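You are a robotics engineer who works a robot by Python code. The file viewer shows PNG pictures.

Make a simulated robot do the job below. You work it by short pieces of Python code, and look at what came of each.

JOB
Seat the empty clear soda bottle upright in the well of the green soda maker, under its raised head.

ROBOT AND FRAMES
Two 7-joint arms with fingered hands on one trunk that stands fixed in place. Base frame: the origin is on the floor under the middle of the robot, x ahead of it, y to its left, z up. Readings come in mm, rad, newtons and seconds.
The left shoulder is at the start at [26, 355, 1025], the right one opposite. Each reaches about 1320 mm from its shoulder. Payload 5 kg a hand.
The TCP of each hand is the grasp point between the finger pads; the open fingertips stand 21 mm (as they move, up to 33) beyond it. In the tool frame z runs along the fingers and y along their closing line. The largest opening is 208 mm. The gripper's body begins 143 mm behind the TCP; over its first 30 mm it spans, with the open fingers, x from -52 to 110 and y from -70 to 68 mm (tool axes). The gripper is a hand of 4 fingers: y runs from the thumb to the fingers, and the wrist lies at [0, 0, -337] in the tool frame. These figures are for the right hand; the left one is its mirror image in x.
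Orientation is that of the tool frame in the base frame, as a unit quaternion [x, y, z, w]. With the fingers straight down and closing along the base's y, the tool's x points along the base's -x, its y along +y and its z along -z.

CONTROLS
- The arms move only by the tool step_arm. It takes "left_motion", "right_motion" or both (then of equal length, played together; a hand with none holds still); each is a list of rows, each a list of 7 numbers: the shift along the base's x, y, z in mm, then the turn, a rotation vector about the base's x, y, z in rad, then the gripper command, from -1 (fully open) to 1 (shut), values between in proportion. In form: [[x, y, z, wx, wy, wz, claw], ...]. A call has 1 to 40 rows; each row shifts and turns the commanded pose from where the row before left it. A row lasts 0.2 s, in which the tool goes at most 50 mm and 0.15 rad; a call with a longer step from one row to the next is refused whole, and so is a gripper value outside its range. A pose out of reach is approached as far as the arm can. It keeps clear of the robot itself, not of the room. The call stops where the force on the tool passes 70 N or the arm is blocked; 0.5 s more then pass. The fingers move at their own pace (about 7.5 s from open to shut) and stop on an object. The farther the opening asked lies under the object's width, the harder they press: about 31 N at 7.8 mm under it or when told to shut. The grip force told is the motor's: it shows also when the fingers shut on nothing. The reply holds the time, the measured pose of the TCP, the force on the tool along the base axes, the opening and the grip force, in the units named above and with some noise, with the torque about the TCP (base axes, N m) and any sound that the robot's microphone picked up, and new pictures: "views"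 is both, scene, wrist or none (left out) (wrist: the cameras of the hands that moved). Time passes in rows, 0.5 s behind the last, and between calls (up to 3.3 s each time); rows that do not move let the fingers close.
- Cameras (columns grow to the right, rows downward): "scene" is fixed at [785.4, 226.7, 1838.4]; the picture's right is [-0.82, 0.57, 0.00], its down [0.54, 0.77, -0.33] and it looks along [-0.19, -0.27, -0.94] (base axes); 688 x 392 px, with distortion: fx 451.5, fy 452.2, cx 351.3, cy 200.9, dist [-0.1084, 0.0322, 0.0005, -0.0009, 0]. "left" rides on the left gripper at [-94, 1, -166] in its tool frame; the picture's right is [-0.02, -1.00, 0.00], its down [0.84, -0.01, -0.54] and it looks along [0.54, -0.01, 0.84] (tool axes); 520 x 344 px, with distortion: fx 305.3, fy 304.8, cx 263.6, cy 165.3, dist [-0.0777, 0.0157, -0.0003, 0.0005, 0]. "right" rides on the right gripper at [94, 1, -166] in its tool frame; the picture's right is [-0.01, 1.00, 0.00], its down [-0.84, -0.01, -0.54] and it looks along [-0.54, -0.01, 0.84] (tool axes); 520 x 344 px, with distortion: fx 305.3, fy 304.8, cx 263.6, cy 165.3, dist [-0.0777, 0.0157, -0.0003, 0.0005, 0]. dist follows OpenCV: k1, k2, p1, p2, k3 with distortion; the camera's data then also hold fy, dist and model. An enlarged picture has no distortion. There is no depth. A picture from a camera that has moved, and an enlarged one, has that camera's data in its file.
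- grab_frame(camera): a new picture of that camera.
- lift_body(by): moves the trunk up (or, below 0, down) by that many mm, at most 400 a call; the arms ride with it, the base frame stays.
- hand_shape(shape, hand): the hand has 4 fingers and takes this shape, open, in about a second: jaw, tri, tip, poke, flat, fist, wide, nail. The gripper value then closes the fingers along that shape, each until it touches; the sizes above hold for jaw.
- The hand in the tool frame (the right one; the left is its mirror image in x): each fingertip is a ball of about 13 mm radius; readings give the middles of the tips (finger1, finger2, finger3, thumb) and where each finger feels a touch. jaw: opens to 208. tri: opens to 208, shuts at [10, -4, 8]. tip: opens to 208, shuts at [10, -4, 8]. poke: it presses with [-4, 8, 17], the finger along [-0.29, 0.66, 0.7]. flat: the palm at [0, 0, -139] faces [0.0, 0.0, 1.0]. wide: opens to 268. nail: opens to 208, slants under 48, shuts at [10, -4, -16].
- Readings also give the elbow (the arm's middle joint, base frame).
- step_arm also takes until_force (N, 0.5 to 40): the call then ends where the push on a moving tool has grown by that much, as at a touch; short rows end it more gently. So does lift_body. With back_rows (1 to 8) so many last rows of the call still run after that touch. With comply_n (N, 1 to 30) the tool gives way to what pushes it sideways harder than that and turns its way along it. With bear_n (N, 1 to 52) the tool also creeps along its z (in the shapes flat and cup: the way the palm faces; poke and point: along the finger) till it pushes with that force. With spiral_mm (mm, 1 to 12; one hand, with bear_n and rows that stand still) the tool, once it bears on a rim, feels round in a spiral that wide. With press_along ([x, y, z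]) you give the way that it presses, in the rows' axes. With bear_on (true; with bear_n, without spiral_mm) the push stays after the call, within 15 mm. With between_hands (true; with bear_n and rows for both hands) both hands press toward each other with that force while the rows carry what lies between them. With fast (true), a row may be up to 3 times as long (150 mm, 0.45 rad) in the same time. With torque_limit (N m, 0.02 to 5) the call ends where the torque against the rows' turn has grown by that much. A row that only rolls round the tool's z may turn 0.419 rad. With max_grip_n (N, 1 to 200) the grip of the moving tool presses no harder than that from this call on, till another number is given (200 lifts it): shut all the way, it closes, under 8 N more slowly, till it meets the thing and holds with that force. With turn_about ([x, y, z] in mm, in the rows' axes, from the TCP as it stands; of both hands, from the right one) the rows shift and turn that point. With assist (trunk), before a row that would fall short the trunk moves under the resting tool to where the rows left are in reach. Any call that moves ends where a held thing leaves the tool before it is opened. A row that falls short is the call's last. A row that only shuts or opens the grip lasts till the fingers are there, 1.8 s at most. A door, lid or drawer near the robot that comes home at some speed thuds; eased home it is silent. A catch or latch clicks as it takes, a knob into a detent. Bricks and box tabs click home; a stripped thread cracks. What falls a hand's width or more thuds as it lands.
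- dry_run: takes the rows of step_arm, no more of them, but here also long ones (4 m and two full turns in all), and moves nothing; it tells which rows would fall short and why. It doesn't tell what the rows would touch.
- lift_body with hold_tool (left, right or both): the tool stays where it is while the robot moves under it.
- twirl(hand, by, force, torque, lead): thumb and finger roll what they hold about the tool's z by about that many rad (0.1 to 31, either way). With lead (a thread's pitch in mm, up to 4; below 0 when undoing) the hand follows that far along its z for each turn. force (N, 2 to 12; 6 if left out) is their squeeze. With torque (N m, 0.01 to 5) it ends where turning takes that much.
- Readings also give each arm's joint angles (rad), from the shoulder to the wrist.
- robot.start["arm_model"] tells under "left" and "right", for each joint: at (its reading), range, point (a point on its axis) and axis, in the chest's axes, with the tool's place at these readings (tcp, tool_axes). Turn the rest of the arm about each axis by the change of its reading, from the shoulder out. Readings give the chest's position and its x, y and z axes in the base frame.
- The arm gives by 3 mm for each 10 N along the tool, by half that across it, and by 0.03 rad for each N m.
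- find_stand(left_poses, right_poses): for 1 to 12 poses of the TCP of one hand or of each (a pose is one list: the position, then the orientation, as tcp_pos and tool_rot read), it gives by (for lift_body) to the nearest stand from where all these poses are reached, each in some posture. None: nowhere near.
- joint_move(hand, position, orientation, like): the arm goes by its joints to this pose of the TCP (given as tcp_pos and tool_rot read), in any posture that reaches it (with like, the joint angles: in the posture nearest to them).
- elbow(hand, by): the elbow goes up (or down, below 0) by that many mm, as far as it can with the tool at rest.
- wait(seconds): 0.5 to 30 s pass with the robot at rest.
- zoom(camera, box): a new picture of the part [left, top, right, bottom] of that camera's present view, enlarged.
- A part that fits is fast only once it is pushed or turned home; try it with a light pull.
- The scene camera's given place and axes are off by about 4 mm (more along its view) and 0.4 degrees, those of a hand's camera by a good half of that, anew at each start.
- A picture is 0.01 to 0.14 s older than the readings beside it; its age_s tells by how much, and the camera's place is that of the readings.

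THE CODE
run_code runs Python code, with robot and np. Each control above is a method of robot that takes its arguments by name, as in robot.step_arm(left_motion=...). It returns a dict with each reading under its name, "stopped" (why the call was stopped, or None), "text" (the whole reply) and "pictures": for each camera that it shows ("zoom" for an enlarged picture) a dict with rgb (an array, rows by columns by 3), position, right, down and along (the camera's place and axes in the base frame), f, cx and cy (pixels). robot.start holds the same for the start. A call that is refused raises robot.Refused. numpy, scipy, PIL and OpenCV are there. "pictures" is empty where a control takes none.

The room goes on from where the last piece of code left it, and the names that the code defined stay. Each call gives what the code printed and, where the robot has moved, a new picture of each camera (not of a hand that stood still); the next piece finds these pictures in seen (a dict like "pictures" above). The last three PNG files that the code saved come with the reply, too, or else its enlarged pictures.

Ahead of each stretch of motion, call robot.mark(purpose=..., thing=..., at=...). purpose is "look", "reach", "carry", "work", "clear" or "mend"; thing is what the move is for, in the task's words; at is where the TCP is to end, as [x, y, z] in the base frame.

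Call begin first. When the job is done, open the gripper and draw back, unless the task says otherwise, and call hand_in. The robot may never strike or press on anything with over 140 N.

Request:
begin()

```text
The code runs in /workdir/runs/start0.
t: 0.0
left_tcp_pos: [587.7, 334.1, 1163.5]
left_tool_rot: [-0.042, 0.999, -0.001, 0.0]
left_ft_force: [0.1, 0.5, -0.5]
left_ft_torque: [0.02, 0.0, -0.02]
left_gripper_width: 208.1
left_finger_force: 0.1
left_shape: jaw
left_fingertips: [[-29.4, 117.3, 6.9], [29.5, 117.3, 7.6], [29.2, -116.6, 8.1], [-29.2, -116.8, 8.2]]
left_joint angles: [2.286, 0.733, -1.552, 1.604, -1.002, 2.011, -0.478]
left_elbow: [336.9, 668.9, 1280.9]
right_tcp_pos: [448.7, -129.0, 1177.2]
right_tool_rot: [-0.042, 0.999, 0.003, 0.001]
right_ft_force: [0.2, -0.9, 0.2]
right_ft_torque: [-0.01, -0.02, 0.03]
right_gripper_width: 207.9
right_finger_force: 0.0
right_shape: jaw
right_fingertips: [[29.1, 116.2, 8.7], [-29.4, 116.0, 8.6], [-29.6, -115.5, 8.9], [29.1, -117.4, 8.2]]
right_joint angles: [2.162, 0.449, -1.196, 1.756, 2.257, -2.011, -0.089]
right_elbow: [418.9, -545.4, 1294.7]
trunk travel left (down, up): [-403.0, 218.0]
chest position: [6.4, 0.1, 1026.1]
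chest axes: [[0.9997, 0.0, -0.025], [0.0, 1.0, 0.0], [0.025, 0.0, 0.9997]]
at 0 s; pictures: scene, right, left
```

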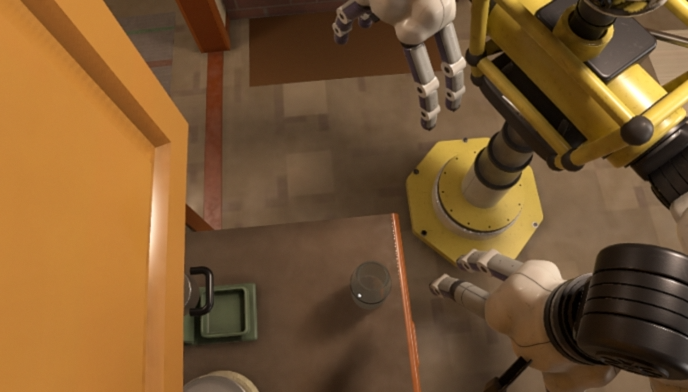

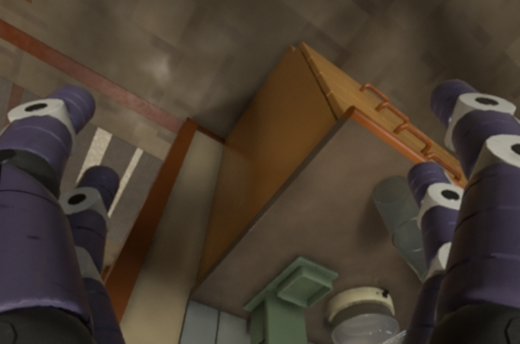

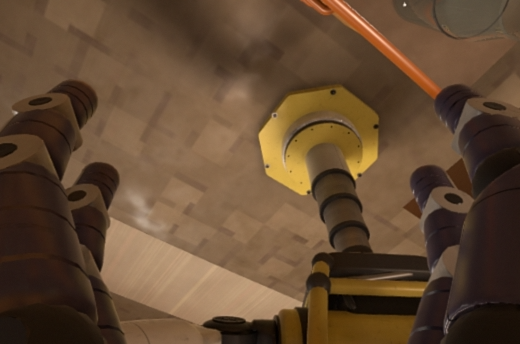

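```python
print(robot.start.keys())
print(robot.start['arm_model'])
for k,v in robot.start['pictures'].items():
    print(k,{a:b for a,b in v.items() if a!='rgb'})
z1=robot.zoom(camera='scene',box=[160,200,460,392])
z2=robot.zoom(camera='right',box=[220,150,480,344])
z3=robot.zoom(camera='scene',box=[170,250,290,360])
```

```text
dict_keys(['stopped', 'text', 't', 'left_tcp_pos', 'left_tool_rot', 'left_ft_force', 'left_ft_torque', 'left_gripper_width', 'left_finger_force', 'left_shape', 'left_fingertips', 'left_joint angles', 'left_elbow', 'right_tcp_pos', 'right_tool_rot', 'right_ft_force', 'right_ft_torque', 'right_gripper_width', 'right_finger_force', 'right_shape', 'right_fingertips', 'right_joint angles', 'right_elbow', 'trunk travel left (down, up)', 'chest position', 'chest axes', 'pictures', 'arm_model'])
{'left': {'at': [2.28551, 0.73304, -1.55107, 1.60343, -1.00252, 2.00992, -0.47874], 'range': [[-1.15192, 2.96706], [-0.40143, 2.56563], [-2.56563, 2.56563], [0.03491, 2.51327], [-2.86234, 2.86234], [-2.00713, 2.00713], [-3.00197, 3.00197]], 'point': [[20.0, 268.6, 0.0], [20.0, 355.3, 0.0], [105.8, 457.6, 74.5], [324.3, 668.7, 265.1], [417.1, 577.6, 349.5], [568.7, 333.1, 489.4], [570.0, 333.1, 434.4]], 'axis': [[0.0, -1.0, 0.0], [-0.6554, 0.0, 0.7553], [-0.5613, -0.6691, -0.4871], [0.6653, -0.0147, -0.7465], [-0.4738, 0.7644, -0.4373], [0.8443, 0.5354, 0.0211], [-0.025, 0.0001, 0.9997]], 'slides': [False, False, False, False, False, False, False], 'tcp': [577.1, 333.0, 152.3], 'tool_axes': [[-0.996, -0.0862, -0.0249], [-0.0861, 0.9963, -0.0023], [0.025, -0.0001, -0.9997]]}, 'right': {'at': [2.16229, 0.4482, -1.19607, 1.75493, 2.25619, -2.00992, -0.08831], 'range': [[-1.15192, 2.96706], [-0.40143, 2.56563], [-2.56563, 2.56563], [0.03491, 2.51327], [-2.86234, 2.86234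], [-2.00713, 2.00713], [-3.00197, 3.00197]], 'point': [[20.0, -268.6, 0.0], [20.0, -355.3, 0.0], [134.4, -421.6, 76.8], [406.2, -545.0, 275.7], [433.1, -419.0, 362.0], [430.4, -129.9, 498.8], [431.7, -129.7, 443.9]], 'axis': [[0.0, -1.0, 0.0], [0.5575, 0.0, -0.8302], [0.7482, -0.4333, 0.5025], [-0.6505, -0.3298, 0.6841], [-0.0086, 0.9039, 0.4276], [0.9997, -0.0021, 0.0244], [0.0244, 0.0028, -0.9997]], 'slides': [False, False, False, False, False, False, False], 'tcp': [438.6, -128.9, 161.8], 'tool_axes': [[-0.996, -0.086, -0.0246], [-0.0861, 0.9963, 0.0007], [0.0244, 0.0028, -0.9997]]}}
scene {'position': array([ 785.4,  226.7, 1838.4]), 'right': array([-0.8184,  0.5746,  0.    ]), 'down': array([ 0.5422,  0.7722, -0.3313]), 'along': array([-0.1904, -0.2711, -0.9435]), 'f': 451.5, 'cx': 351.3, 'cy': 200.9, 'fy': 452.2, 'dist': array([-0.1084,  0.0322,  0.0005, -0.0009,  0.    ]), 'model': 'radial', 'age_s': 0.052}
right {'position': array([ 355.3, -136.8, 1341.2]), 'right': array([-0.0711,  0.9974,  0.0022]), 'down': array([0.8408, 0.0588, 0.5382]), 'along': array([ 0.5367,  0.04  , -0.8428]), 'f': 305.3, 'cx': 263.6, 'cy': 165.3, 'fy': 304.8, 'dist': array([-0.0777,  0.0157, -0.0003,  0.0005,  0.    ]), 'model': 'radial', 'age_s': 0.051}
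left {'position': array([ 680.6,  342.4, 1330.4]), 'right': array([ 0.099 , -0.9951,  0.0016]), 'down': array([-0.8382, -0.0825,  0.539 ]), 'along': array([-0.5362, -0.0547, -0.8423]), 'f': 305.3, 'cx': 263.6, 'cy': 165.3, 'fy': 304.8, 'dist': array([-0.0777,  0.0157, -0.0003,  0.0005,  0.    ]), 'model': 'radial', 'age_s': 0.027}
at 0 s; pictures: 002_zoom.png, 003_zoom.png, 004_zoom.png
```

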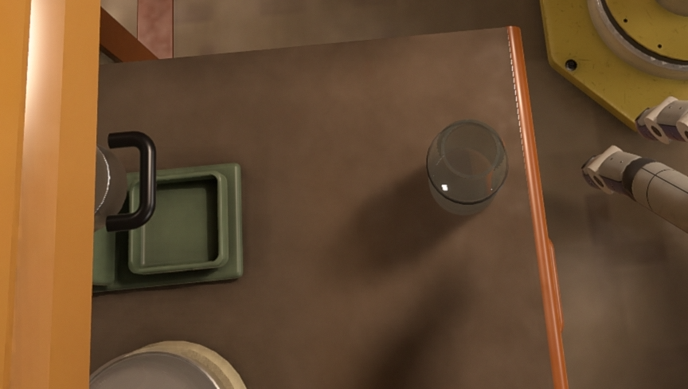

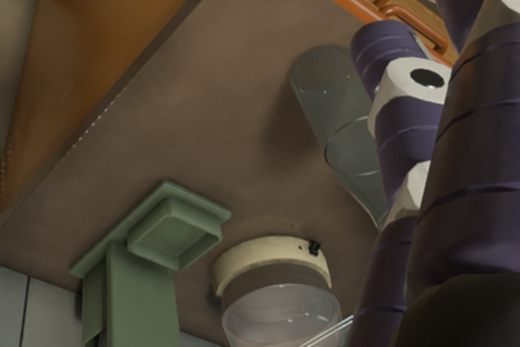

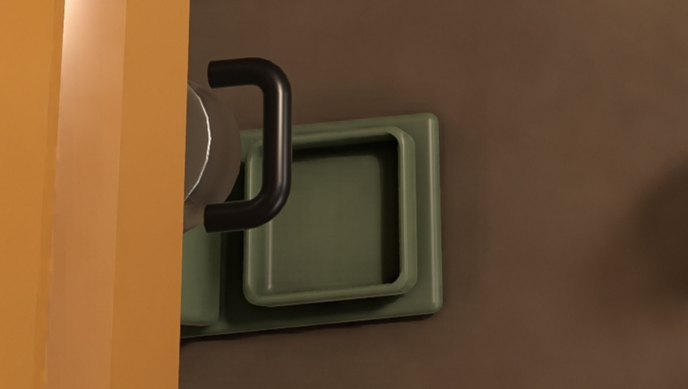

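```python
import cv2
from PIL import Image
def info(p): return {a:b for a,b in p.items() if a!='rgb'}
Z={}
def zm(name,cam,box):
    r=robot.zoom(camera=cam,box=box); p=r['pictures']['zoom']; Z[name]=p; print(name,p['rgb'].shape,info(p)); return p
Z['s1']=z1['pictures']['zoom'];Z['r1']=z2['pictures']['zoom'];Z['s2']=z3['pictures']['zoom']
for k in Z: print(k,info(Z[k]))
zm('s3','scene',[325,250,425,320])
zm('r2','right',[235,245,355,344])
zm('l1','left',[370,0,520,100])
```

```text
s1 {'position': array([ 785.4,  226.7, 1838.4]), 'right': array([-0.8184,  0.5746,  0.    ]), 'down': array([ 0.5422,  0.7722, -0.3313]), 'along': array([-0.1904, -0.2711, -0.9435]), 'f': 882.5, 'cx': 428.6, 'cy': 1.8, 'age_s': 0.052}
r1 {'position': array([ 355.3, -136.8, 1341.2]), 'right': array([-0.0711,  0.9974,  0.0022]), 'down': array([0.8408, 0.0588, 0.5382]), 'along': array([ 0.5367,  0.04  , -0.8428]), 'f': 513.0, 'cx': 104.5, 'cy': 26.5, 'age_s': 0.051}
s2 {'position': array([ 785.4,  226.7, 1838.4]), 'right': array([-0.8184,  0.5746,  0.    ]), 'down': array([ 0.5422,  0.7722, -0.3313]), 'along': array([-0.1904, -0.2711, -0.9435]), 'f': 1534.3, 'cx': 765.3, 'cy': -167.0, 'age_s': 0.052}
s3 (389, 688, 3) {'position': array([ 785.4,  226.7, 1838.4]), 'right': array([-0.8184,  0.5746,  0.    ]), 'down': array([ 0.5422,  0.7722, -0.3313]), 'along': array([-0.1904, -0.2711, -0.9435]), 'f': 2470.7, 'cx': 212.4, 'cy': -268.9, 'age_s': 0.052}
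r2 (347, 520, 3) {'position': array([ 355.3, -136.8, 1341.2]), 'right': array([-0.0711,  0.9974,  0.0022]), 'down': array([0.8408, 0.0588, 0.5382]), 'along': array([ 0.5367,  0.04  , -0.8428]), 'f': 1010.1, 'cx': 152.5, 'cy': -265.9, 'age_s': 0.051}
l1 (347, 520, 3) {'position': array([ 680.6,  342.4, 1330.4]), 'right': array([ 0.099 , -0.9951,  0.0016]), 'down': array([-0.8382, -0.0825,  0.539 ]), 'along': array([-0.5362, -0.0547, -0.8423]), 'f': 950.6, 'cx': -335.4, 'cy': 552.5, 'age_s': 0.027}
at 0 s; pictures: 005_zoom.png, 006_zoom.png, 007_zoom.png
```

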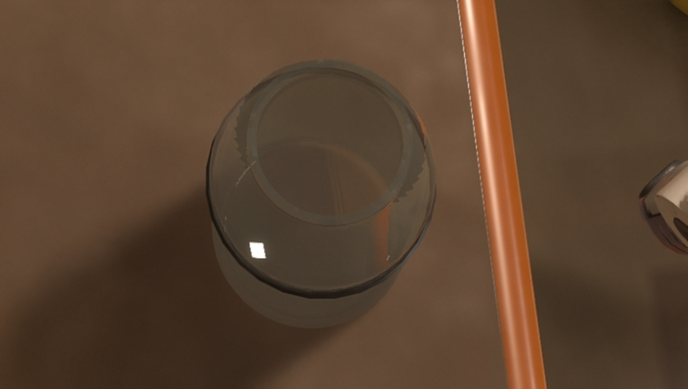

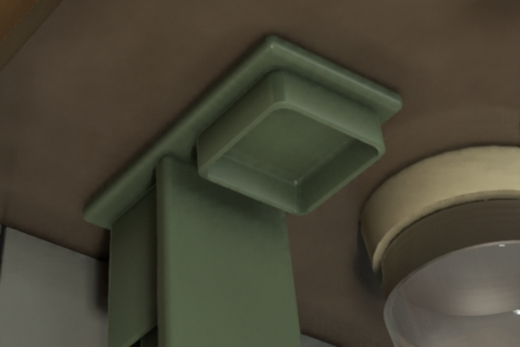

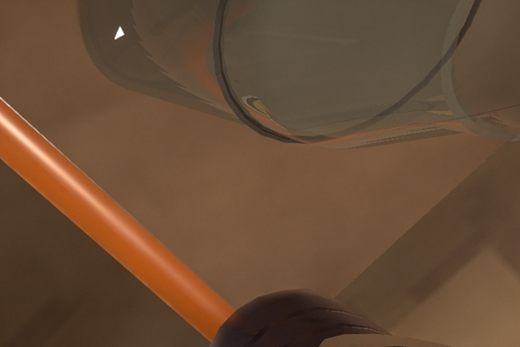

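```python
def ray(p,u,v):
    if 'dist' in p:
        K=np.array([[p['f'],0,p['cx']],[0,p.get('fy',p['f']),p['cy']],[0,0,1]])
        x,y=cv2.undistortPoints(np.array([[[u,v]]],float),K,np.array(p['dist'],float))[0,0]
    else:
        x=(u-p['cx'])/p['f'];y=(v-p['cy'])/p['f']
    d=np.array(p['along'])+x*np.array(p['right'])+y*np.array(p['down'])
    return np.array(p['position'],float),d/np.linalg.norm(d)
def tri(*obs):
    A=np.zeros((3,3));b=np.zeros(3);R=[]
    for p,u,v in obs:
        o,d=ray(p,u,v);M=np.eye(3)-np.outer(d,d);A+=M;b+=M@o;R.append((o,M))
    X=np.linalg.solve(A,b)
    return X.round(1),[round(float(np.linalg.norm(M@(X-o))),1) for o,M in R]
def onz(p,u,v,z):
    o,d=ray(p,u,v);return (o+d*(z-o[2])/d[2]).round(1)
def proj(p,X):
    X=np.atleast_2d(X)-np.array(p['position']);c=np.stack([X@p['right'],X@p['down'],X@p['along']],1)
    if 'dist' in p:
        K=np.array([[p['f'],0,p['cx']],[0,p.get('fy',p['f']),p['cy']],[0,0,1]])
        return cv2.projectPoints(c,np.zeros(3),np.zeros(3),K,np.array(p['dist'],float))[0][:,0]
    return c[:,:2]/c[:,2:]*p['f']+[p['cx'],p['cy']]
s2,r2=Z['s2'],Z['r2']
print('plate',tri((s2,435,116),(r2,272,39)),tri((s2,439,311),(r2,401,99)))
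print('rim',tri((s2,411,130),(r2,281,103)),tri((s2,413,289),(r2,384,149)),tri((s2,248,302),(r2,303,213)))
S0=robot.start['pictures']['scene'];R0=robot.start['pictures']['right'];L0=robot.start['pictures']['left']
print('counter corner',tri((S0,397,213),(R0,352,107)))
zm('r3','right',[300,70,420,170])
zm('r4','right',[350,165,470,290])
zm('s4','scene',[350,190,450,260])
```

```text
plate (array([868.6, -16.2, 891.5]), [5.4, 5.4]) (array([927. ,  82.6, 887.7]), [6.1, 6.1])
rim (array([882.2, -10.3, 928.9]), [7.9, 7.9]) (array([928.8,  66.4, 924.8]), [9.0, 9.0]) (array([1007.8,   21.3,  923.9]), [5.5, 5.5])
counter corner (array([526.8,  26.8, 871.8]), [6.3, 6.3])
r3 (347, 520, 3) {'position': array([ 355.3, -136.8, 1341.2]), 'right': array([-0.0711,  0.9974,  0.0022]), 'down': array([0.8408, 0.0588, 0.5382]), 'along': array([ 0.5367,  0.04  , -0.8428]), 'f': 1029.6, 'cx': -72.2, 'cy': 330.4, 'age_s': 0.051}
r4 (347, 520, 3) {'position': array([ 355.3, -136.8, 1341.2]), 'right': array([-0.0711,  0.9974,  0.0022]), 'down': array([0.8408, 0.0588, 0.5382]), 'along': array([ 0.5367,  0.04  , -0.8428]), 'f': 807.0, 'cx': -140.6, 'cy': 0.6, 'age_s': 0.051}
s4 (389, 688, 3) {'position': array([ 785.4,  226.7, 1838.4]), 'right': array([-0.8184,  0.5746,  0.    ]), 'down': array([ 0.5422,  0.7722, -0.3313]), 'along': array([-0.1904, -0.2711, -0.9435]), 'f': 2492.6, 'cx': 73.0, 'cy': 60.3, 'age_s': 0.052}
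at 0 s; pictures: 008_zoom.png, 009_zoom.png, 010_zoom.png
```

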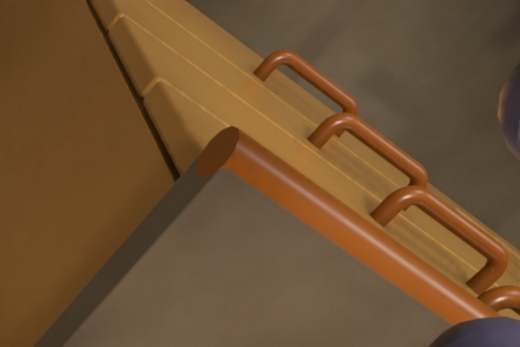

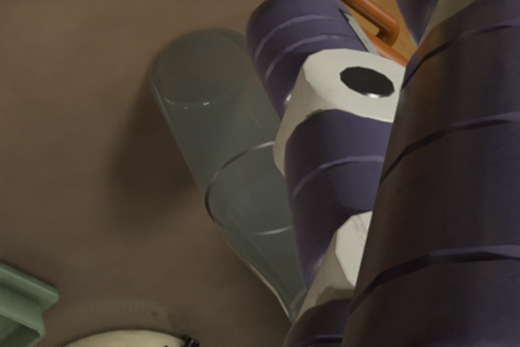

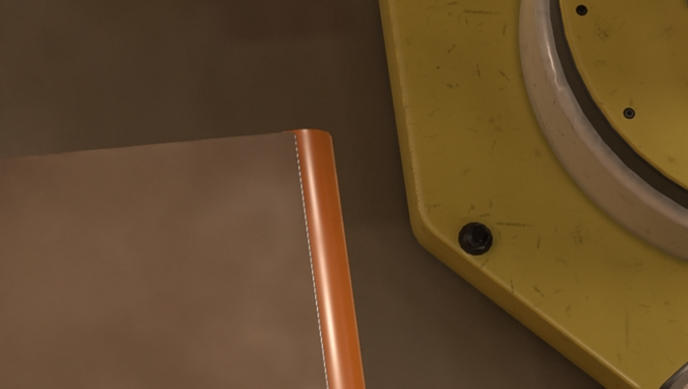

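```python
from scipy.optimize import least_squares
from scipy.spatial.transform import Rotation as Rot
s3,l1,r4,r3,s4=Z['s3'],Z['l1'],Z['r4'],Z['r3'],Z['s4']
print('corner',tri((s4,294,131),(r3,223,167)))
def circfit(obs,x0):
    def res(q):
        out=[]
        for p,pts in obs:
            for u,v in pts:
                o,d=ray(p,u,v);P=o+d*(q[2]-o[2])/d[2]
                out.append(np.hypot(*(P[:2]-q[:2]))-q[3])
        return out
    r=least_squares(res,x0);return r.x.round(1),np.round(r.fun,1)
sh_s=[(207,180),(437,185),(320,298),(325,62),(240,265),(400,265),(235,105),(410,105)]
sh_l=[(217,10),(212,55),(228,100),(260,130),(300,142),(350,131),(400,101),(445,55),(478,5)]
sh_r=[(205,200),(220,168),(250,149),(272,142),(222,228),(255,233),(290,228)]
print('shoulder',circfit([(s3,sh_s),(l1,sh_l),(r4,sh_r)],[640,150,1000,42]))
print('shoulder lr',circfit([(l1,sh_l),(r4,sh_r)],[640,150,1000,42]))
m_s=[(247,145),(411,148),(330,226),(328,66),(272,203),(388,203)]
m_l=[(443,62),(450,100),(475,128),(505,138),(452,25),(465,3)]
print('mouth',circfit([(s3,m_s),(l1,m_l)],[640,150,1100,24]))
b_s=[(213,240),(240,297),(310,328),(375,303)]
b_l=[(78,5),(88,55),(120,88)]
b_r=[(150,72),(170,42),(205,27),(240,32)]
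print('base',circfit([(s3,b_s),(l1,b_l),(r4,b_r)],[640,150,875,40]))
for z in (1150,1200,1250,1300): print(z,onz(s2,290,140,z),onz(s2,212,72,z),onz(s2,210,218,z))
```

```text
corner (array([540.8,  23.7, 883.4]), [5.5, 5.5])
shoulder (array([ 683.4,  136. , 1001. ,   39. ]), array([-5.8,  5.5, -0.2,  2.5, -3.5,  2.9, -3.9,  5.5, -0.4, -1. , -2.8,
       -3.5, -2.9, -3. , -2.7, -1.7,  0.7,  5.1,  3.4,  0.4, -1.3,  5.5,
        1.5, -0.2]))
shoulder lr (array([687.9, 134.5, 998.5,  39.7]), array([-0.3,  0.5,  0.2,  0.4,  1.1,  0.5, -0.3, -0.9, -0.1,  0.8,  0.4,
       -0.9, -1.3,  1.6, -1. , -0.7]))
mouth (array([ 683.6,  141.4, 1089.4,   23.8]), array([ 0. ,  2.2, -1. ,  2. , -1. ,  0.7,  0.4, -1. , -2. , -2.2,  1.1,
        0.8]))
base (array([683. , 135.9, 883.8,  35.7]), array([-4.1, -2.7,  1.4,  5. ,  0.8, -0.8, -0.4,  5.3,  1.5, -1.9, -3.9]))
1150 [ 902.4   25.9 1150. ] [ 916.3  -21.  1150. ] [ 947.6   35.4 1150. ]
1200 [ 893.9   40.5 1200. ] [ 906.8   -3.  1200. ] [ 935.8   49.3 1200. ]
1250 [ 885.4   55.  1250. ] [ 897.3   15.  1250. ] [ 924.    63.2 1250. ]
1300 [ 876.9   69.6 1300. ] [ 887.8   33.  1300. ] [ 912.2   77.1 1300. ]
at 0 s; pictures: none, as the robot has not moved
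```

```python
def toolR(yaw,pitch=0):
    y=np.radians(yaw);p=np.radians(pitch)
    z=np.array([np.cos(y)*np.cos(p),np.sin(y)*np.cos(p),-np.sin(p)])
    yy=np.array([-np.sin(y),np.cos(y),0]);x=np.cross(yy,z)
    return Rot.from_matrix(np.stack([x,yy,z],1))
d=np.array([np.cos(np.radians(-30.6)),np.sin(np.radians(-30.6)),0])
B=np.array([688,134.5,960.]);W=np.array([945,5,980.])
Rg=toolR(-30.6)
P0=np.array(robot.start['left_tcp_pos']);Q0=Rot.from_quat(robot.start['left_tool_rot'])
def longrows(wps,P=P0,Q=Q0):
    rows=[]
    for p,q in wps:
        rows.append([*(p-P),*(q*Q.inv()).as_rotvec(),-1]);P,Q=p,q
    return rows
wps=[(B-110*d+[0,0,160],Rg),(B-90*d,Rg),(B,Rg),(B+[0,0,60],Rg),(W+[0,0,40],Rg),(W,Rg),(W-120*d,Rg)]
print(robot.dry_run(left_motion=longrows(wps))['text'])
print(robot.find_stand(left_poses=[[*p,*q.as_quat()] for p,q in wps])['text'])
print('floor corner',tri((s2,268,290),(r2,296,182)))
AM=robot.start['arm_model']['left']
def fk(q,chest=np.array(robot.start['chest position']),ax=np.array(robot.start['chest axes'])):
    T=np.eye(4);pts=[]
    for i in range(7):
        a=np.array(AM['axis'][i]);a/=np.linalg.norm(a);p=np.array(AM['point'][i])
        pts.append(T[:3,:3]@p+T[:3,3])
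        R=Rot.from_rotvec(a*(q[i]-AM['at'][i])).as_matrix();M=np.eye(4);M[:3,:3]=R;M[:3,3]=p-R@p;T=T@M
    tcp=T[:3,:3]@np.array(AM['tcp'])+T[:3,3];Rt=T[:3,:3]@np.array(AM['tool_axes']).T
    return chest+ax.T@tcp,Rot.from_matrix(ax.T@Rt),np.array([chest+ax.T@p for p in pts])
print(fk(AM['at'])[0],fk(AM['at'])[2])
for e in (2.0,2.3,2.513):
    q=list(AM['at']);q[3]=e;pp=fk(q)[2];print(e,np.linalg.norm(pp[5]-pp[1]))
```

```text
left hand would fall short: row 1, 2, 3, 4, 5 (row 1: joint 4 at its end (1 is at the shoulder); short by 41.0 mm and 0.471 rad; another posture of the arm reaches the last pose; with assist the robot looks for a place from which the rows are in reach)
left fingertips at the last pose, as now bent (base frame): [[907.0, 162.0, 1009.0], [907.0, 162.0, 951.0], [789.0, -40.0, 951.0], [789.0, -40.0, 1009.0]]
by: -400.0
floor corner (array([999.6,  17.7, 905.4]), [5.8, 5.8])
[ 587.13437  333.1     1163.92681] [[  26.394    268.7     1025.6    ]
 [  26.394    355.4     1025.6    ]
 [ 114.03076  457.7     1097.93265]
 [ 337.23021  668.8     1283.01297]
 [ 432.11237  577.7     1365.06765]
 [ 587.16439  333.2     1501.13568]
 [ 587.089    333.2     1446.11968]]
2.0 593.0348748237863
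2.3 469.60113745721696
2.513 375.5788576331146
at 0 s; pictures: scene
```

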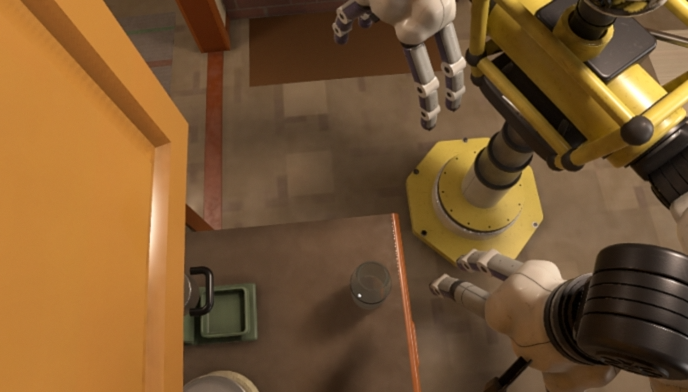

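```python
def dv(yaw): return np.array([np.cos(np.radians(yaw)),np.sin(np.radians(yaw)),0])
for yaw in (-55,-62,-70,-80):
    Rg=toolR(yaw);a=dv(yaw);Rp=toolR(-32)
    wps=[(B-150*a+[0,0,160],Rg),(B-90*a,Rg),(B,Rg),(B+[0,0,60],Rg),(W+[0,0,40]-110*d,Rp),(W+[0,0,40],Rp),(W,Rp),(W-150*d,Rp)]
    r=robot.dry_run(left_motion=longrows(wps));print(yaw,r['text'])
print(r.keys())
for u in (250,300,350,400): print(onz(S0,u,391,880))
```

```text
-55 every row is in reach
left fingertips at the last pose, as now bent (base frame): [[884.0, 176.0, 1009.0], [884.0, 175.0, 951.0], [760.0, -23.0, 951.0], [760.0, -23.0, 1009.0]]
-62 every row is in reach
left fingertips at the last pose, as now bent (base frame): [[884.0, 175.0, 1009.0], [884.0, 175.0, 951.0], [760.0, -23.0, 951.0], [760.0, -23.0, 1009.0]]
-70 every row is in reach
left fingertips at the last pose, as now bent (base frame): [[884.0, 176.0, 1009.0], [884.0, 175.0, 951.0], [760.0, -23.0, 951.0], [760.0, -23.0, 1009.0]]
-80 every row is in reach
left fingertips at the last pose, as now bent (base frame): [[884.0, 176.0, 1009.0], [884.0, 175.0, 951.0], [760.0, -23.0, 951.0], [760.0, -23.0, 1009.0]]
dict_keys(['stopped', 'text', 'every row is in reach', 'left fingertips at the last pose, as now bent (base frame)', 'pictures'])
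[988.9 164.3 880. ]
[906.1 220.9 880. ]
[824.3 277.9 880. ]
[742.9 335.6 880. ]
at 0 s; pictures: scene
```

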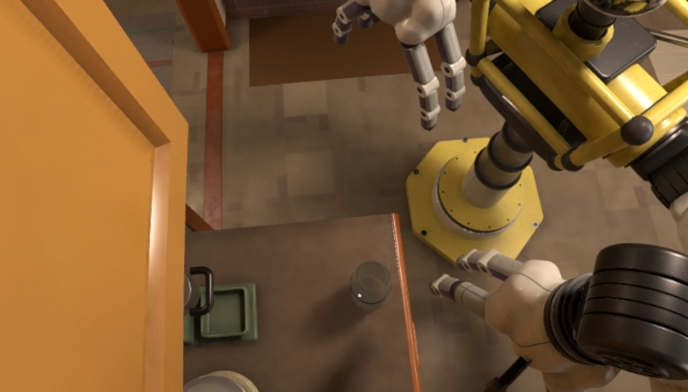

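```python
ST={'P':P0.copy(),'Q':Q0,'c':-1.0}
def claw(w): return 1-w/104.
def ease(s): return 0.5*s+0.5*(3*s*s-2*s**3)
def rows_from(poses,cl):
    P,Q=ST['P'],ST['Q'];rows=[]
    for (p,q),c in zip(poses,cl):
        rows.append([float(x) for x in (*(p-P),*(q*Q.inv()).as_rotvec(),c)]);P,Q=p,q
    return rows
def line(p,q,n,P=None,Q=None):
    P=ST['P'] if P is None else P;Q=ST['Q'] if Q is None else Q
    rv=(q*Q.inv()).as_rotvec()
    return [(P+(np.array(p)-P)*ease(s),Rot.from_rotvec(rv*ease(s))*Q) for s in np.arange(1,n+1)/n]
def go(poses,c=None,**kw):
    c=ST['c'] if c is None else c
    cl=c if hasattr(c,'__len__') else [c]*len(poses)
    r=robot.step_arm(left_motion=rows_from(poses,cl),**kw)
    ST['c']=cl[-1]
    if r['stopped']: ST['P']=np.array(r['left_tcp_pos']);ST['Q']=Rot.from_quat(r['left_tool_rot'])
    else: ST['P'],ST['Q']=poses[-1]
    print(r['text']);print('cmd',ST['P'].round(1),ST['Q'].as_quat().round(3))
    return r
a=dv(-60);Rg=toolR(-60)
p1=B-160*a+[0,0,170]
robot.mark(purpose='reach',thing='empty clear soda bottle',at=B.tolist())
r=go(line(p1,Rg,17),claw(160))
```

```text
t: 3.8
left_tcp_pos: [607.1, 272.7, 1130.9]
left_tool_rot: [0.355, 0.613, -0.355, 0.61]
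left_ft_force: [0.4, 0.7, -0.3]
left_ft_torque: [-0.03, -0.04, -0.06]
left_gripper_width: 154.7
left_finger_force: 0.1
left_shape: jaw
left_fingertips: [[-29.5, 92.9, 7.6], [29.0, 92.3, 7.9], [29.3, -93.4, 8.2], [-28.8, -91.6, 8.3]]
left_joint angles: [1.674, 1.525, -1.391, 2.288, -0.435, 0.33, -2.506]
left_elbow: [84.1, 862.9, 1034.1]
right_tcp_pos: [449.0, -128.8, 1177.2]
right_tool_rot: [-0.042, 0.999, 0.003, 0.001]
right_ft_force: [-0.2, 0.3, -0.2]
right_ft_torque: [-0.04, 0.04, 0.0]
right_gripper_width: 207.9
right_finger_force: 0.1
right_shape: jaw
right_fingertips: [[29.1, 116.2, 8.7], [-29.4, 116.0, 8.6], [-29.6, -115.5, 8.9], [29.1, -117.4, 8.2]]
right_joint angles: [2.162, 0.449, -1.196, 1.754, 2.257, -2.011, -0.089]
right_elbow: [418.9, -545.4, 1294.7]
left joints allow a turn about the tool's z of: [0.524, -5.585]
trunk travel left (down, up): [-403.0, 218.0]
chest position: [6.7, -0.1, 1025.8]
chest axes: [[0.9997, 0.0, -0.0255], [0.0, 1.0, -0.0001], [0.0255, 0.0001, 0.9997]]
cmd [ 608.   273.1 1130. ] [ 0.354  0.612 -0.354  0.612]
at 4 s; pictures: scene, left
```

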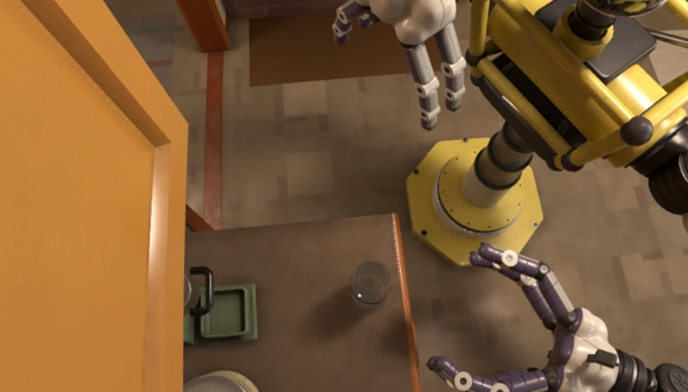

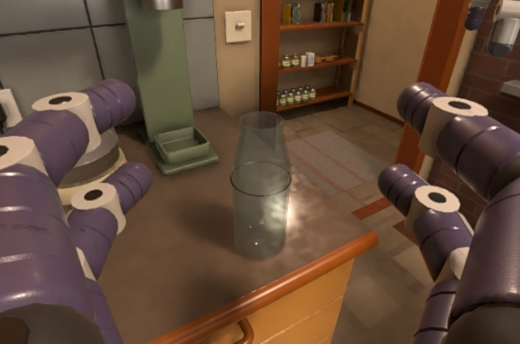

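```python
L1=seen['left']
zm('a_head','left',[120,0,220,66])
zm('a_well','left',[135,112,230,180])
zm('a_bot','left',[160,100,380,270])
```

```text
a_head (347, 520, 3) {'position': array([ 524.5,  416. , 1226.1]), 'right': array([-0.8673, -0.4975,  0.0162]), 'down': array([-0.2811,  0.4628, -0.8407]), 'along': array([ 0.4108, -0.7338, -0.5413]), 'f': 1475.6, 'cx': 727.3, 'cy': 832.0, 'age_s': 0.045}
a_well (347, 520, 3) {'position': array([ 524.5,  416. , 1226.1]), 'right': array([-0.8673, -0.4975,  0.0162]), 'down': array([-0.2811,  0.4628, -0.8407]), 'along': array([ 0.4108, -0.7338, -0.5413]), 'f': 1529.7, 'cx': 671.6, 'cy': 271.7, 'age_s': 0.045}
a_bot (347, 520, 3) {'position': array([ 524.5,  416. , 1226.1]), 'right': array([-0.8673, -0.4975,  0.0162]), 'down': array([-0.2811,  0.4628, -0.8407]), 'along': array([ 0.4108, -0.7338, -0.5413]), 'f': 610.6, 'cx': 246.7, 'cy': 132.5, 'age_s': 0.045}
at 4 s; pictures: 021_zoom.png, 022_zoom.png, 023_zoom.png
```

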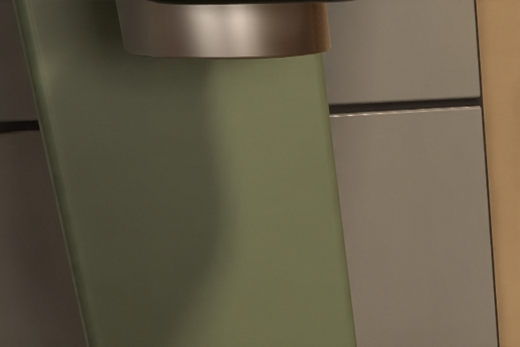

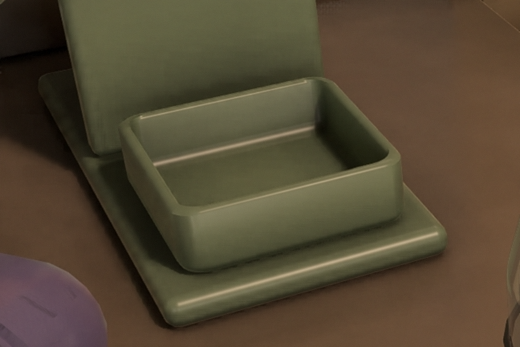

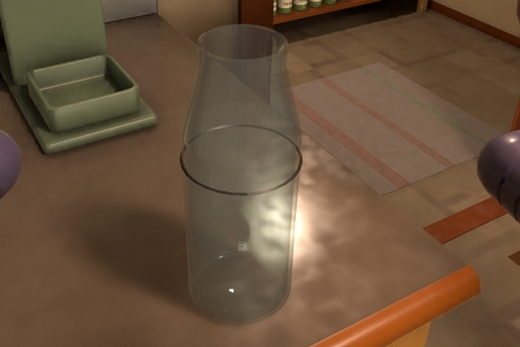

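```python
aw,ah,ab=Z['a_well'],Z['a_head'],Z['a_bot']
C={'FR':((397,160),(281,105),(407,134)),'FL':((180,211),(382,149),(409,286)),'BL':((126,121),(303,212),(251,298)),'BR':((322,79),(200,173),None)}
for k,(u1,u2,u3) in C.items():
    print(k,tri((aw,*u1),(r2,*u2)), tri((aw,*u1),(s2,*u3)) if u3 else None, tri((aw,*u1),(r2,*u2),(s2,*u3)) if u3 else None)
print('plate',tri((aw,444,232),(r2,272,39)),tri((aw,170,308),(r2,401,99)))
sh_a=[(181,158),(302,158),(242,194),(243,125),(200,184),(285,183),(200,135),(283,134)]
print('shoulder',circfit([(l1,sh_l),(r4,sh_r),(ab,sh_a)],[640,150,1000,42]))
print('shoulder',circfit([(l1,sh_l),(ab,sh_a)],[640,150,1000,42]))
m_a=[(196,41),(288,42),(242,24),(242,62)]
print('mouth',circfit([(ab,m_a),(l1,m_l)],[640,150,1100,24]))
b_a=[(190,292),(292,288),(240,323),(210,315),(272,313)]
print('base',circfit([(ab,b_a),(l1,b_l),(r4,b_r)],[640,150,875,40]))
for u,v in ((125,52),(330,49),(228,58),(228,3)):
    o,dd=ray(ah,u,v)
    for rng in (540,580):
        print((u,v),rng,(o+dd*rng/np.hypot(*dd[:2])).round(1))
```

```text
FR (array([897.8, -14.3, 921. ]), [1.5, 1.5]) (array([ 8.829e+02, -6.000e-01,  9.305e+02]), [1.6, 1.6]) (array([888. ,  -8.7, 925.6]), [3.0, 8.3, 7.8])
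FL (array([944.4,  61. , 918.5]), [0.0, 0.0]) (array([925.7,  74.4, 931.5]), [1.9, 1.9]) (array([932.3,  66. , 924.1]), [4.2, 8.7, 8.5])
BL (array([1018.3,   18.5,  919.5]), [0.1, 0.1]) (array([1003.1,   28.1,  928.2]), [2.1, 2.1]) (array([1007.9,   22.1,  923.7]), [3.8, 6.0, 5.7])
BR (array([976.3, -59. , 919.4]), [0.9, 0.9]) None None
plate (array([878.6, -19.4, 887.2]), [0.8, 0.8]) (array([937.4,  79.7, 884.6]), [1.3, 1.3])
shoulder (array([686.9, 134.3, 998.6,  39.2]), array([ 0.2,  0.7,  0. , -0. ,  0.6,  0. , -0.6, -0.9,  0.3,  1.4,  0.5,
       -1.2, -1.6,  2.8,  0.4,  0.6, -1.1,  1.1,  0.3, -1.2, -0.6,  0.4,
       -2.5,  0.7]))
shoulder (array([686. , 134.2, 998.3,  38.8]), array([ 0.5,  0.7, -0.3, -0.5,  0.1, -0.3, -0.8, -0.7,  0.8,  0.2,  0.6,
       -0.1, -0. , -0.2, -0.3, -0.9,  1. ]))
mouth (array([ 659. ,  182. , 1104.1,   22.5]), array([-0.4, -0.4, -0.9, -0.6, -4.2, -6.5, -1. ,  6.4,  1.8,  5.9]))
base (array([686.5, 134.2, 885.4,  38.8]), array([-1. ,  1.2,  1.3,  0.1,  0.2,  0.7,  0.2,  0.4,  0.4,  0. , -1. ,
       -2.5]))
(125, 52) 540 [ 936.2   66.5 1179.4]
(125, 52) 580 [ 966.7   40.7 1176. ]
(330, 49) 540 [ 894.    22.3 1179.7]
(330, 49) 580 [ 921.4   -6.9 1176.3]
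(228, 58) 540 [ 916.2   44.3 1177.4]
(228, 58) 580 [ 945.2   16.8 1173.8]
(228, 3) 540 [ 914.6   42.6 1192.4]
(228, 3) 580 [ 943.4   14.9 1189.9]
at 4 s; pictures: none, as the robot has not moved
```

```python
for u,v in ((242,43),):
    o,dd=ray(ab,u,v);print('mouth',o+dd*np.hypot(686.5-o[0],134.2-o[1])/np.hypot(*dd[:2]))
Bc=np.array([686.5,134.2,961.]);G=Bc-7*a
def bez(pts,q,n,qs=lambda s:s):
    from math import comb
    pts=[ST['P']]+[np.array(p,float) for p in pts];m=len(pts)-1;Q=ST['Q'];rv=(q*Q.inv()).as_rotvec();out=[]
    for s in np.arange(1,n+1)/n:
        s=ease(s)
        out.append((sum(comb(m,i)*s**i*(1-s)**(m-i)*pts[i] for i in range(m+1)),Rot.from_rotvec(rv*qs(s))*Q))
    return out
robot.mark(purpose='reach',thing='empty clear soda bottle',at=G.tolist())
n=13
r=go(bez([G-110*a+[0,0,15],G],Rg,n),[claw(w) for w in np.linspace(155,112,n)])
```

```text
mouth [ 686.51038301  134.20596919 1078.38810899]
t: 6.8
left_tcp_pos: [685.3, 138.0, 961.1]
left_tool_rot: [0.351, 0.613, -0.354, 0.613]
left_ft_force: [-0.1, -0.8, 0.9]
left_ft_torque: [-0.02, -0.02, 0.01]
left_gripper_width: 112.0
left_finger_force: 0.2
left_shape: jaw
left_fingertips: [[-28.1, 68.0, 7.7], [28.3, 67.3, 8.4], [29.0, -68.7, 8.8], [-29.2, -68.8, 8.6]]
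left_joint angles: [1.272, 1.189, -1.353, 2.236, -0.606, 0.012, -2.677]
left_elbow: [240.3, 815.6, 964.1]
right_tcp_pos: [448.9, -129.1, 1177.1]
right_tool_rot: [-0.042, 0.999, 0.002, 0.001]
right_ft_force: [0.5, 0.7, -0.4]
right_ft_torque: [0.01, 0.01, 0.01]
right_gripper_width: 207.9
right_finger_force: 0.1
right_shape: jaw
right_fingertips: [[29.1, 116.2, 8.7], [-29.4, 116.0, 8.6], [-29.6, -115.5, 8.9], [29.1, -117.4, 8.2]]
right_joint angles: [2.162, 0.447, -1.196, 1.754, 2.255, -2.011, -0.087]
right_elbow: [418.9, -545.4, 1294.7]
left joints allow a turn about the tool's z of: [1.222, -6.283]
trunk travel left (down, up): [-403.0, 218.0]
chest position: [5.8, 1.0, 1024.5]
chest axes: [[0.9997, 0.0, -0.0252], [0.0, 1.0, 0.0001], [0.0252, -0.0001, 0.9997]]
cmd [683.  140.3 961. ] [ 0.354  0.612 -0.354  0.612]
at 7 s; pictures: scene, left
```

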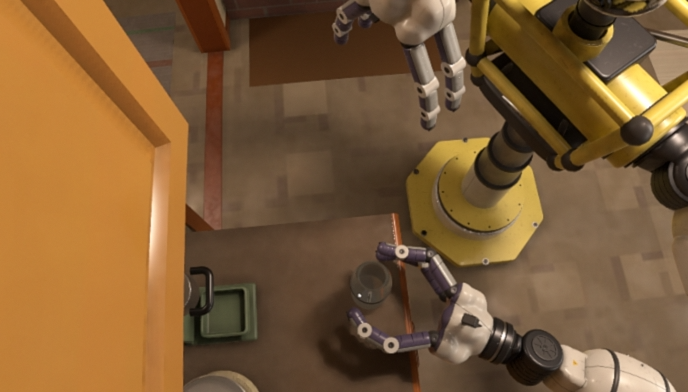

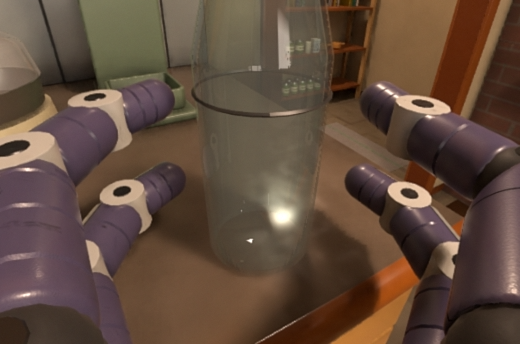

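```python
bb=zm('b_bot','left',[170,40,350,160])
bb2=zm('b_base','left',[180,185,340,290])
g=robot.grab_frame(camera='left');print(g['text'])
```

```text
b_bot (347, 520, 3) {'position': array([ 601.3,  282.4, 1054.8]), 'right': array([-0.8636, -0.5039,  0.0189]), 'down': array([-0.2848,  0.4564, -0.8429]), 'along': array([ 0.4161, -0.7333, -0.5377]), 'f': 862.5, 'cx': 270.5, 'cy': 361.7, 'age_s': 0.042}
b_base (347, 520, 3) {'position': array([ 601.3,  282.4, 1054.8]), 'right': array([-0.8636, -0.5039,  0.0189]), 'down': array([-0.2848,  0.4564, -0.8429]), 'along': array([ 0.4161, -0.7333, -0.5377]), 'f': 974.4, 'cx': 271.9, 'cy': -61.5, 'age_s': 0.042}
taken
at 7 s; pictures: 026_zoom.png, 027_zoom.png
```

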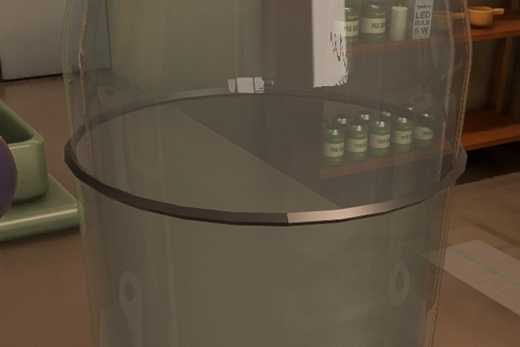

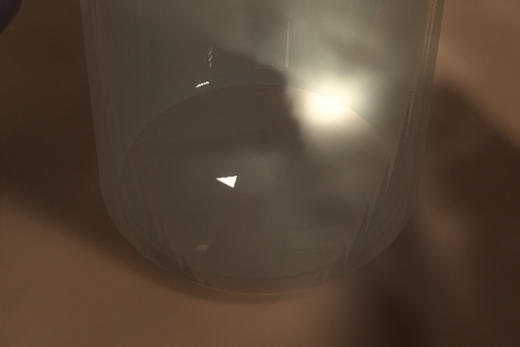

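```python
def circfit2(obs,x0,fix=None):
    th=np.linspace(0,2*np.pi,1440)
    def res(q):
        Cc=np.stack([q[0]+q[3]*np.cos(th),q[1]+q[3]*np.sin(th),q[2]+0*th],1);out=[]
        for p,pts in obs:
            uv=proj(p,Cc).astype(np.float32)
            for u,v in pts: out.append(cv2.pointPolygonTest(uv.reshape(-1,1,2),(float(u),float(v)),True))
        if fix: out+= [100*(q[i]-v) for i,v in fix.items()]
        return out
    r=least_squares(res,x0,diff_step=1e-4);return r.x.round(1),np.round(r.fun,1)
sh_b=[(67,152),(464,160),(288,218),(200,214),(110,190),(400,203),(440,185),(270,89),(180,95),(100,120),(400,109)]
print(circfit2([(bb,sh_b),(ab,sh_a),(l1,sh_l)],[686,134,998,39]))
print(circfit2([(bb,sh_b),(ab,sh_a)],[686,134,998,39]))
b_b=[(104,205),(130,248),(190,284),(262,295),(330,283),(385,250),(416,200)]
print(circfit2([(bb2,b_b),(ab,b_a),(l1,b_l)],[686,134,885,39]))
print(np.array(r['left_tcp_pos'])+Rot.from_quat(r['left_tool_rot']).apply([0,0,8]))
```

```text
(array([686.9, 134.8, 998.7,  39.1]), array([-2.7,  0.2,  0.6, -0.4,  0.3,  1. ,  2.6, -0. ,  0.9,  3.3,  0.8,
        2. , -2.1, -0. ,  0.6,  1.1, -0.5,  2.3, -1.1,  0.3, -1.4,  0.6,
        0.3, -2.5, -0.9,  0.7,  1.2, -2.2]))
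(array([686.8, 135.1, 998.7,  38.9]), array([-2.9, -0.9,  0.6, -0.4,  0.3,  0.7,  2.1, -0.3,  0.6,  3. ,  0.3,
        1.9, -2.5,  0. ,  0.3,  1.2, -0.6,  2. , -1.5]))
(array([687.1, 134.7, 882. ,  38.7]), array([ 0. , -1.8, -1.5, -0.5, -0.1,  0.5,  1. ,  3. , -2.7,  1.6,  3.1,
        1.7,  1.8,  1.3, -2.3]))
[689.32401868 131.08574028 961.11691907]
at 7 s; pictures: none, as the robot has not moved
```

```python
robot.mark(purpose='reach',thing='empty clear soda bottle',at=G.tolist())
r=go([(ST['P'],ST['Q'])]*2,1.0,max_grip_n=18)
```

```text
t: 9.2
left_tcp_pos: [683.9, 139.8, 960.6]
left_tool_rot: [0.351, 0.613, -0.353, 0.613]
left_ft_force: [-0.4, -0.5, 0.1]
left_mean force: [-0.06, 0.11, -0.03]
left_ft_torque: [-0.01, 0.0, -0.02]
left_gripper_width: 68.0
left_finger_force: 17.0
left_shape: jaw
left_fingertips: [[-28.4, 47.2, 8.4], [29.2, 46.8, 8.1], [29.3, -44.6, 8.1], [-29.4, -46.1, 7.8]]
left_touch: [[-29.7, 37.2, 6.1], [28.7, 36.6, 6.3], [29.0, -36.2, 5.9], [-29.9, -35.6, 6.5]]
left_joint angles: [1.281, 1.192, -1.361, 2.238, -0.604, 0.012, -2.676]
left_elbow: [238.8, 815.2, 963.1]
right_tcp_pos: [448.7, -129.0, 1177.2]
right_tool_rot: [-0.042, 0.999, 0.003, 0.001]
right_ft_force: [0.7, -0.3, -0.6]
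right_mean force: [0.06, -0.1, 0.01]
right_ft_torque: [0.02, -0.01, -0.01]
right_gripper_width: 207.9
right_finger_force: 0.1
right_shape: jaw
right_fingertips: [[29.1, 116.2, 8.7], [-29.4, 116.0, 8.6], [-29.6, -115.5, 8.9], [29.1, -117.4, 8.2]]
right_joint angles: [2.162, 0.449, -1.196, 1.756, 2.257, -2.011, -0.087]
right_elbow: [418.9, -545.4, 1294.7]
left joints allow a turn about the tool's z of: [1.222, -6.283]
trunk travel left (down, up): [-403.0, 218.0]
chest position: [5.7, 1.1, 1024.5]
chest axes: [[0.9997, 0.0, -0.025], [0.0, 1.0, 0.0], [0.025, 0.0, 0.9997]]
cmd [683.  140.3 961. ] [ 0.354  0.612 -0.354  0.612]
at 9 s; pictures: scene, left
```

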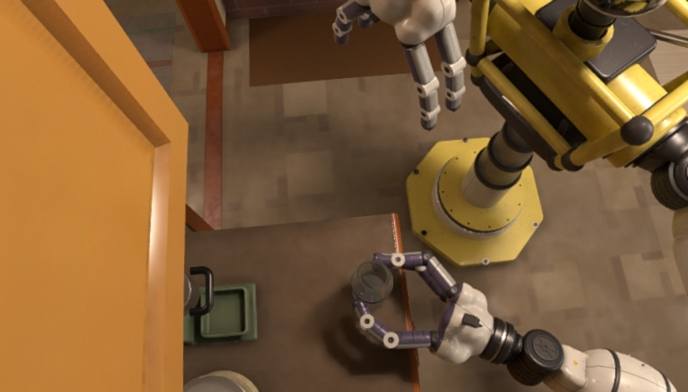

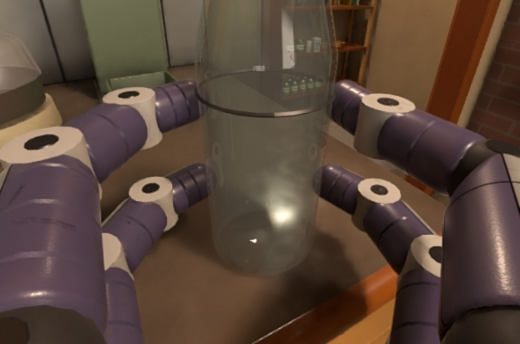

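```python
c_bot=zm('c_bot','left',[170,40,350,160])
c_s=zm('c_s','scene',[170,260,460,392])
c_l=zm('c_l','left',[0,0,220,150])
Image.fromarray(L1['rgb']).crop((0,40,260,230)).resize((1040,760),Image.LANCZOS).save('l1crop.png')
Image.fromarray(c_bot['rgb']).save('cb.png');Image.fromarray(c_s['rgb']).save('cs.png')
n_=np.array([-d[1],d[0],0]);Wc=np.array([959.2,1.5,919.5])
s1=Z['s1'];r1=Z['r1']
print('well in scene',onz(s2,329,219,919.5))
for z in (900,950,1000):
    for u,v in ((175,341),(215,352),(246,388),(160,352),(95,374)):
        X=onz(s1,u,v,z)-onz(s2,329,219,919.5);print(z,(u,v),round(X@d),round(X@n_))
```

```text
c_bot (347, 520, 3) {'position': array([ 600.7,  281.5, 1055.8]), 'right': array([-0.8631, -0.5047,  0.0188]), 'down': array([-0.2857,  0.4573, -0.8422]), 'along': array([ 0.4165, -0.7323, -0.5388]), 'f': 862.5, 'cx': 270.5, 'cy': 361.7, 'age_s': 0.033}
c_s (389, 688, 3) {'position': array([ 785.4,  226.7, 1838.4]), 'right': array([-0.8184,  0.5746,  0.    ]), 'down': array([ 0.5422,  0.7722, -0.3313]), 'along': array([-0.1904, -0.2711, -0.9435]), 'f': 1038.6, 'cx': 431.2, 'cy': -101.0, 'age_s': 0.024}
c_l (347, 520, 3) {'position': array([ 600.7,  281.5, 1055.8]), 'right': array([-0.8631, -0.5047,  0.0188]), 'down': array([-0.2857,  0.4573, -0.8422]), 'along': array([ 0.4165, -0.7323, -0.5388]), 'f': 650.0, 'cx': 608.8, 'cy': 379.3, 'age_s': 0.033}
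well in scene [945.3  11.7 919.5]
900 (175, 341) 6 111
900 (215, 352) -34 125
900 (246, 388) -64 160
900 (160, 352) 21 121
900 (95, 374) 84 136
950 (175, 341) -7 111
950 (215, 352) -45 124
950 (246, 388) -74 157
950 (160, 352) 6 120
950 (95, 374) 66 134
1000 (175, 341) -21 111
1000 (215, 352) -56 123
1000 (246, 388) -83 154
1000 (160, 352) -8 119
1000 (95, 374) 49 132
at 9 s; pictures: l1crop.png, cb.png, cs.png
```

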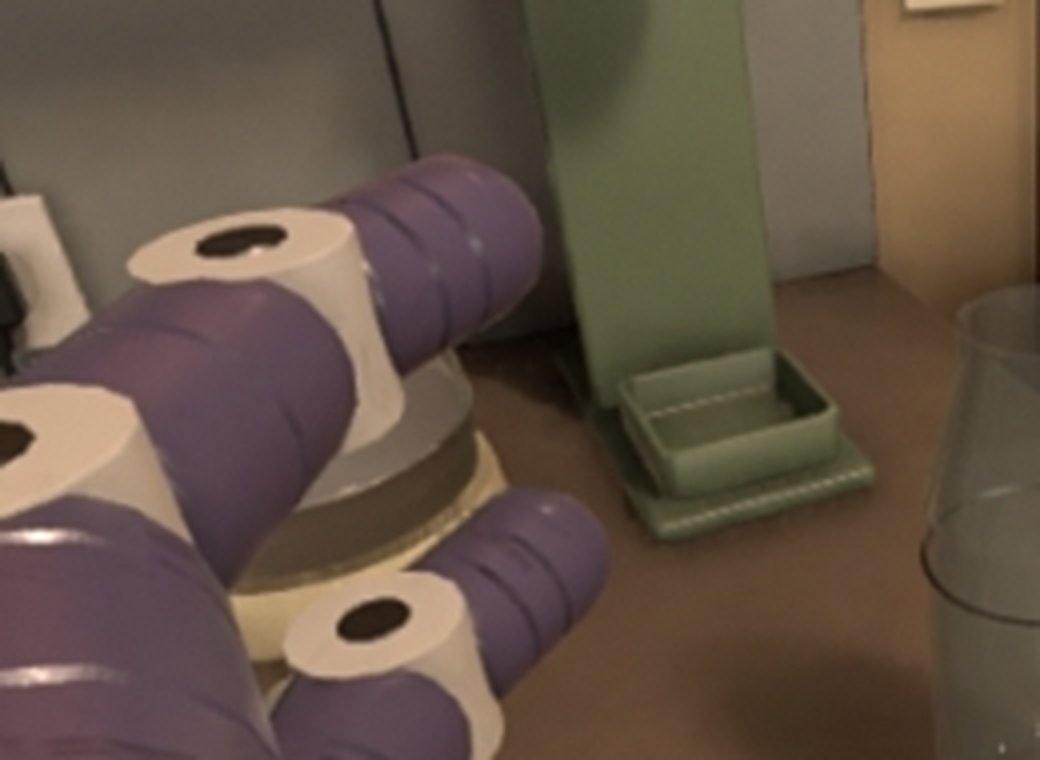

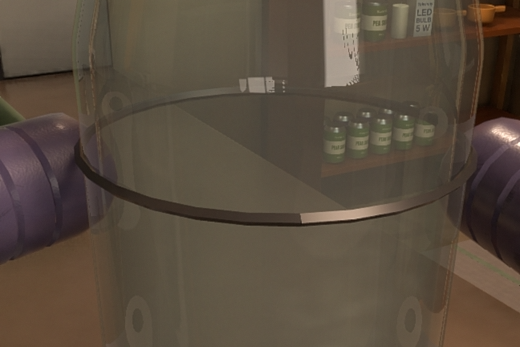

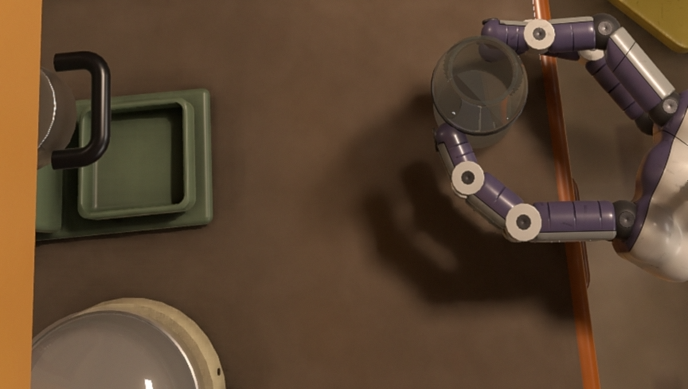

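```python
sh_c=[(77,152),(477,160),(301,218),(210,215),(120,191),(410,204),(450,186),(280,88),(190,94),(110,119),(410,108)]
q,e=circfit2([(c_bot,sh_c)],[686,134,998,39],fix={3:39});print(q,e)
Pm=np.array(r['left_tcp_pos']);Qm=Rot.from_quat(r['left_tool_rot'])
print('ring in tool',Qm.inv().apply(q[:3]-Pm))
Rp=toolR(-29);ap=dv(-29)
T=np.array([Wc[0],Wc[1],961+58.])-5*ap
p2=T-105*d
poses=bez([ST['P']+[0,0,60],p2-80*d,p2],Rp,14,qs=lambda s:3*s*s-2*s**3)
print(robot.dry_run(left_motion=rows_from(poses,[1]*14))['text'])
robot.mark(purpose='carry',thing='empty clear soda bottle',at=(T-[0,0,42]).tolist())
r=go(poses)
```

```text
[684.2 134.1 999.9  39. ] [-1.6 -2.2  1.2 -1.  -0.4  0.9  2.6 -0.5  0.7  3.5 -0.1  0. ]
ring in tool [-39.28627985  -2.71044921   5.12949123]
every row is in reach
left fingertips at the last pose, as now bent (base frame): [[894.0, 94.0, 1048.0], [894.0, 94.0, 990.0], [849.0, 13.0, 990.0], [849.0, 12.0, 1048.0]]
t: 12.5
left_tcp_pos: [864.1, 56.6, 1018.3]
left_tool_rot: [0.176, 0.684, -0.177, 0.685]
left_ft_force: [-0.9, 0.7, -1.3]
left_ft_torque: [0.02, 0.04, 0.01]
left_gripper_width: 68.0
left_finger_force: 17.9
left_shape: jaw
left_fingertips: [[-28.4, 47.2, 8.4], [29.2, 46.8, 8.1], [29.3, -44.6, 8.1], [-29.4, -46.1, 7.8]]
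left_touch: [[-29.7, 38.2, 6.4], [29.0, 36.7, 5.1], [28.3, -36.4, 6.6], [-30.1, -36.8, 4.8]]
left_joint angles: [1.943, 0.677, -1.995, 2.084, -0.131, -0.866, -2.735]
left_elbow: [423.8, 648.9, 1153.2]
right_tcp_pos: [448.6, -128.7, 1177.4]
right_tool_rot: [-0.042, 0.999, 0.003, 0.001]
right_ft_force: [-0.6, 0.7, -0.3]
right_ft_torque: [-0.09, -0.03, 0.03]
right_gripper_width: 207.9
right_finger_force: 0.1
right_shape: jaw
right_fingertips: [[29.1, 116.2, 8.7], [-29.4, 116.0, 8.6], [-29.6, -115.5, 8.9], [29.1, -117.4, 8.2]]
right_joint angles: [2.162, 0.449, -1.199, 1.756, 2.257, -2.009, -0.089]
right_elbow: [418.4, -545.9, 1291.2]
left joints allow a turn about the tool's z of: [0.873, -5.76]
trunk travel left (down, up): [-403.0, 218.0]
chest position: [5.7, 1.3, 1024.9]
chest axes: [[0.9997, 0.0, -0.0249], [0.0, 1.0, -0.0003], [0.0249, 0.0003, 0.9997]]
cmd [ 864.4   57.4 1019. ] [ 0.177  0.685 -0.177  0.685]
at 12 s; pictures: scene, left
```

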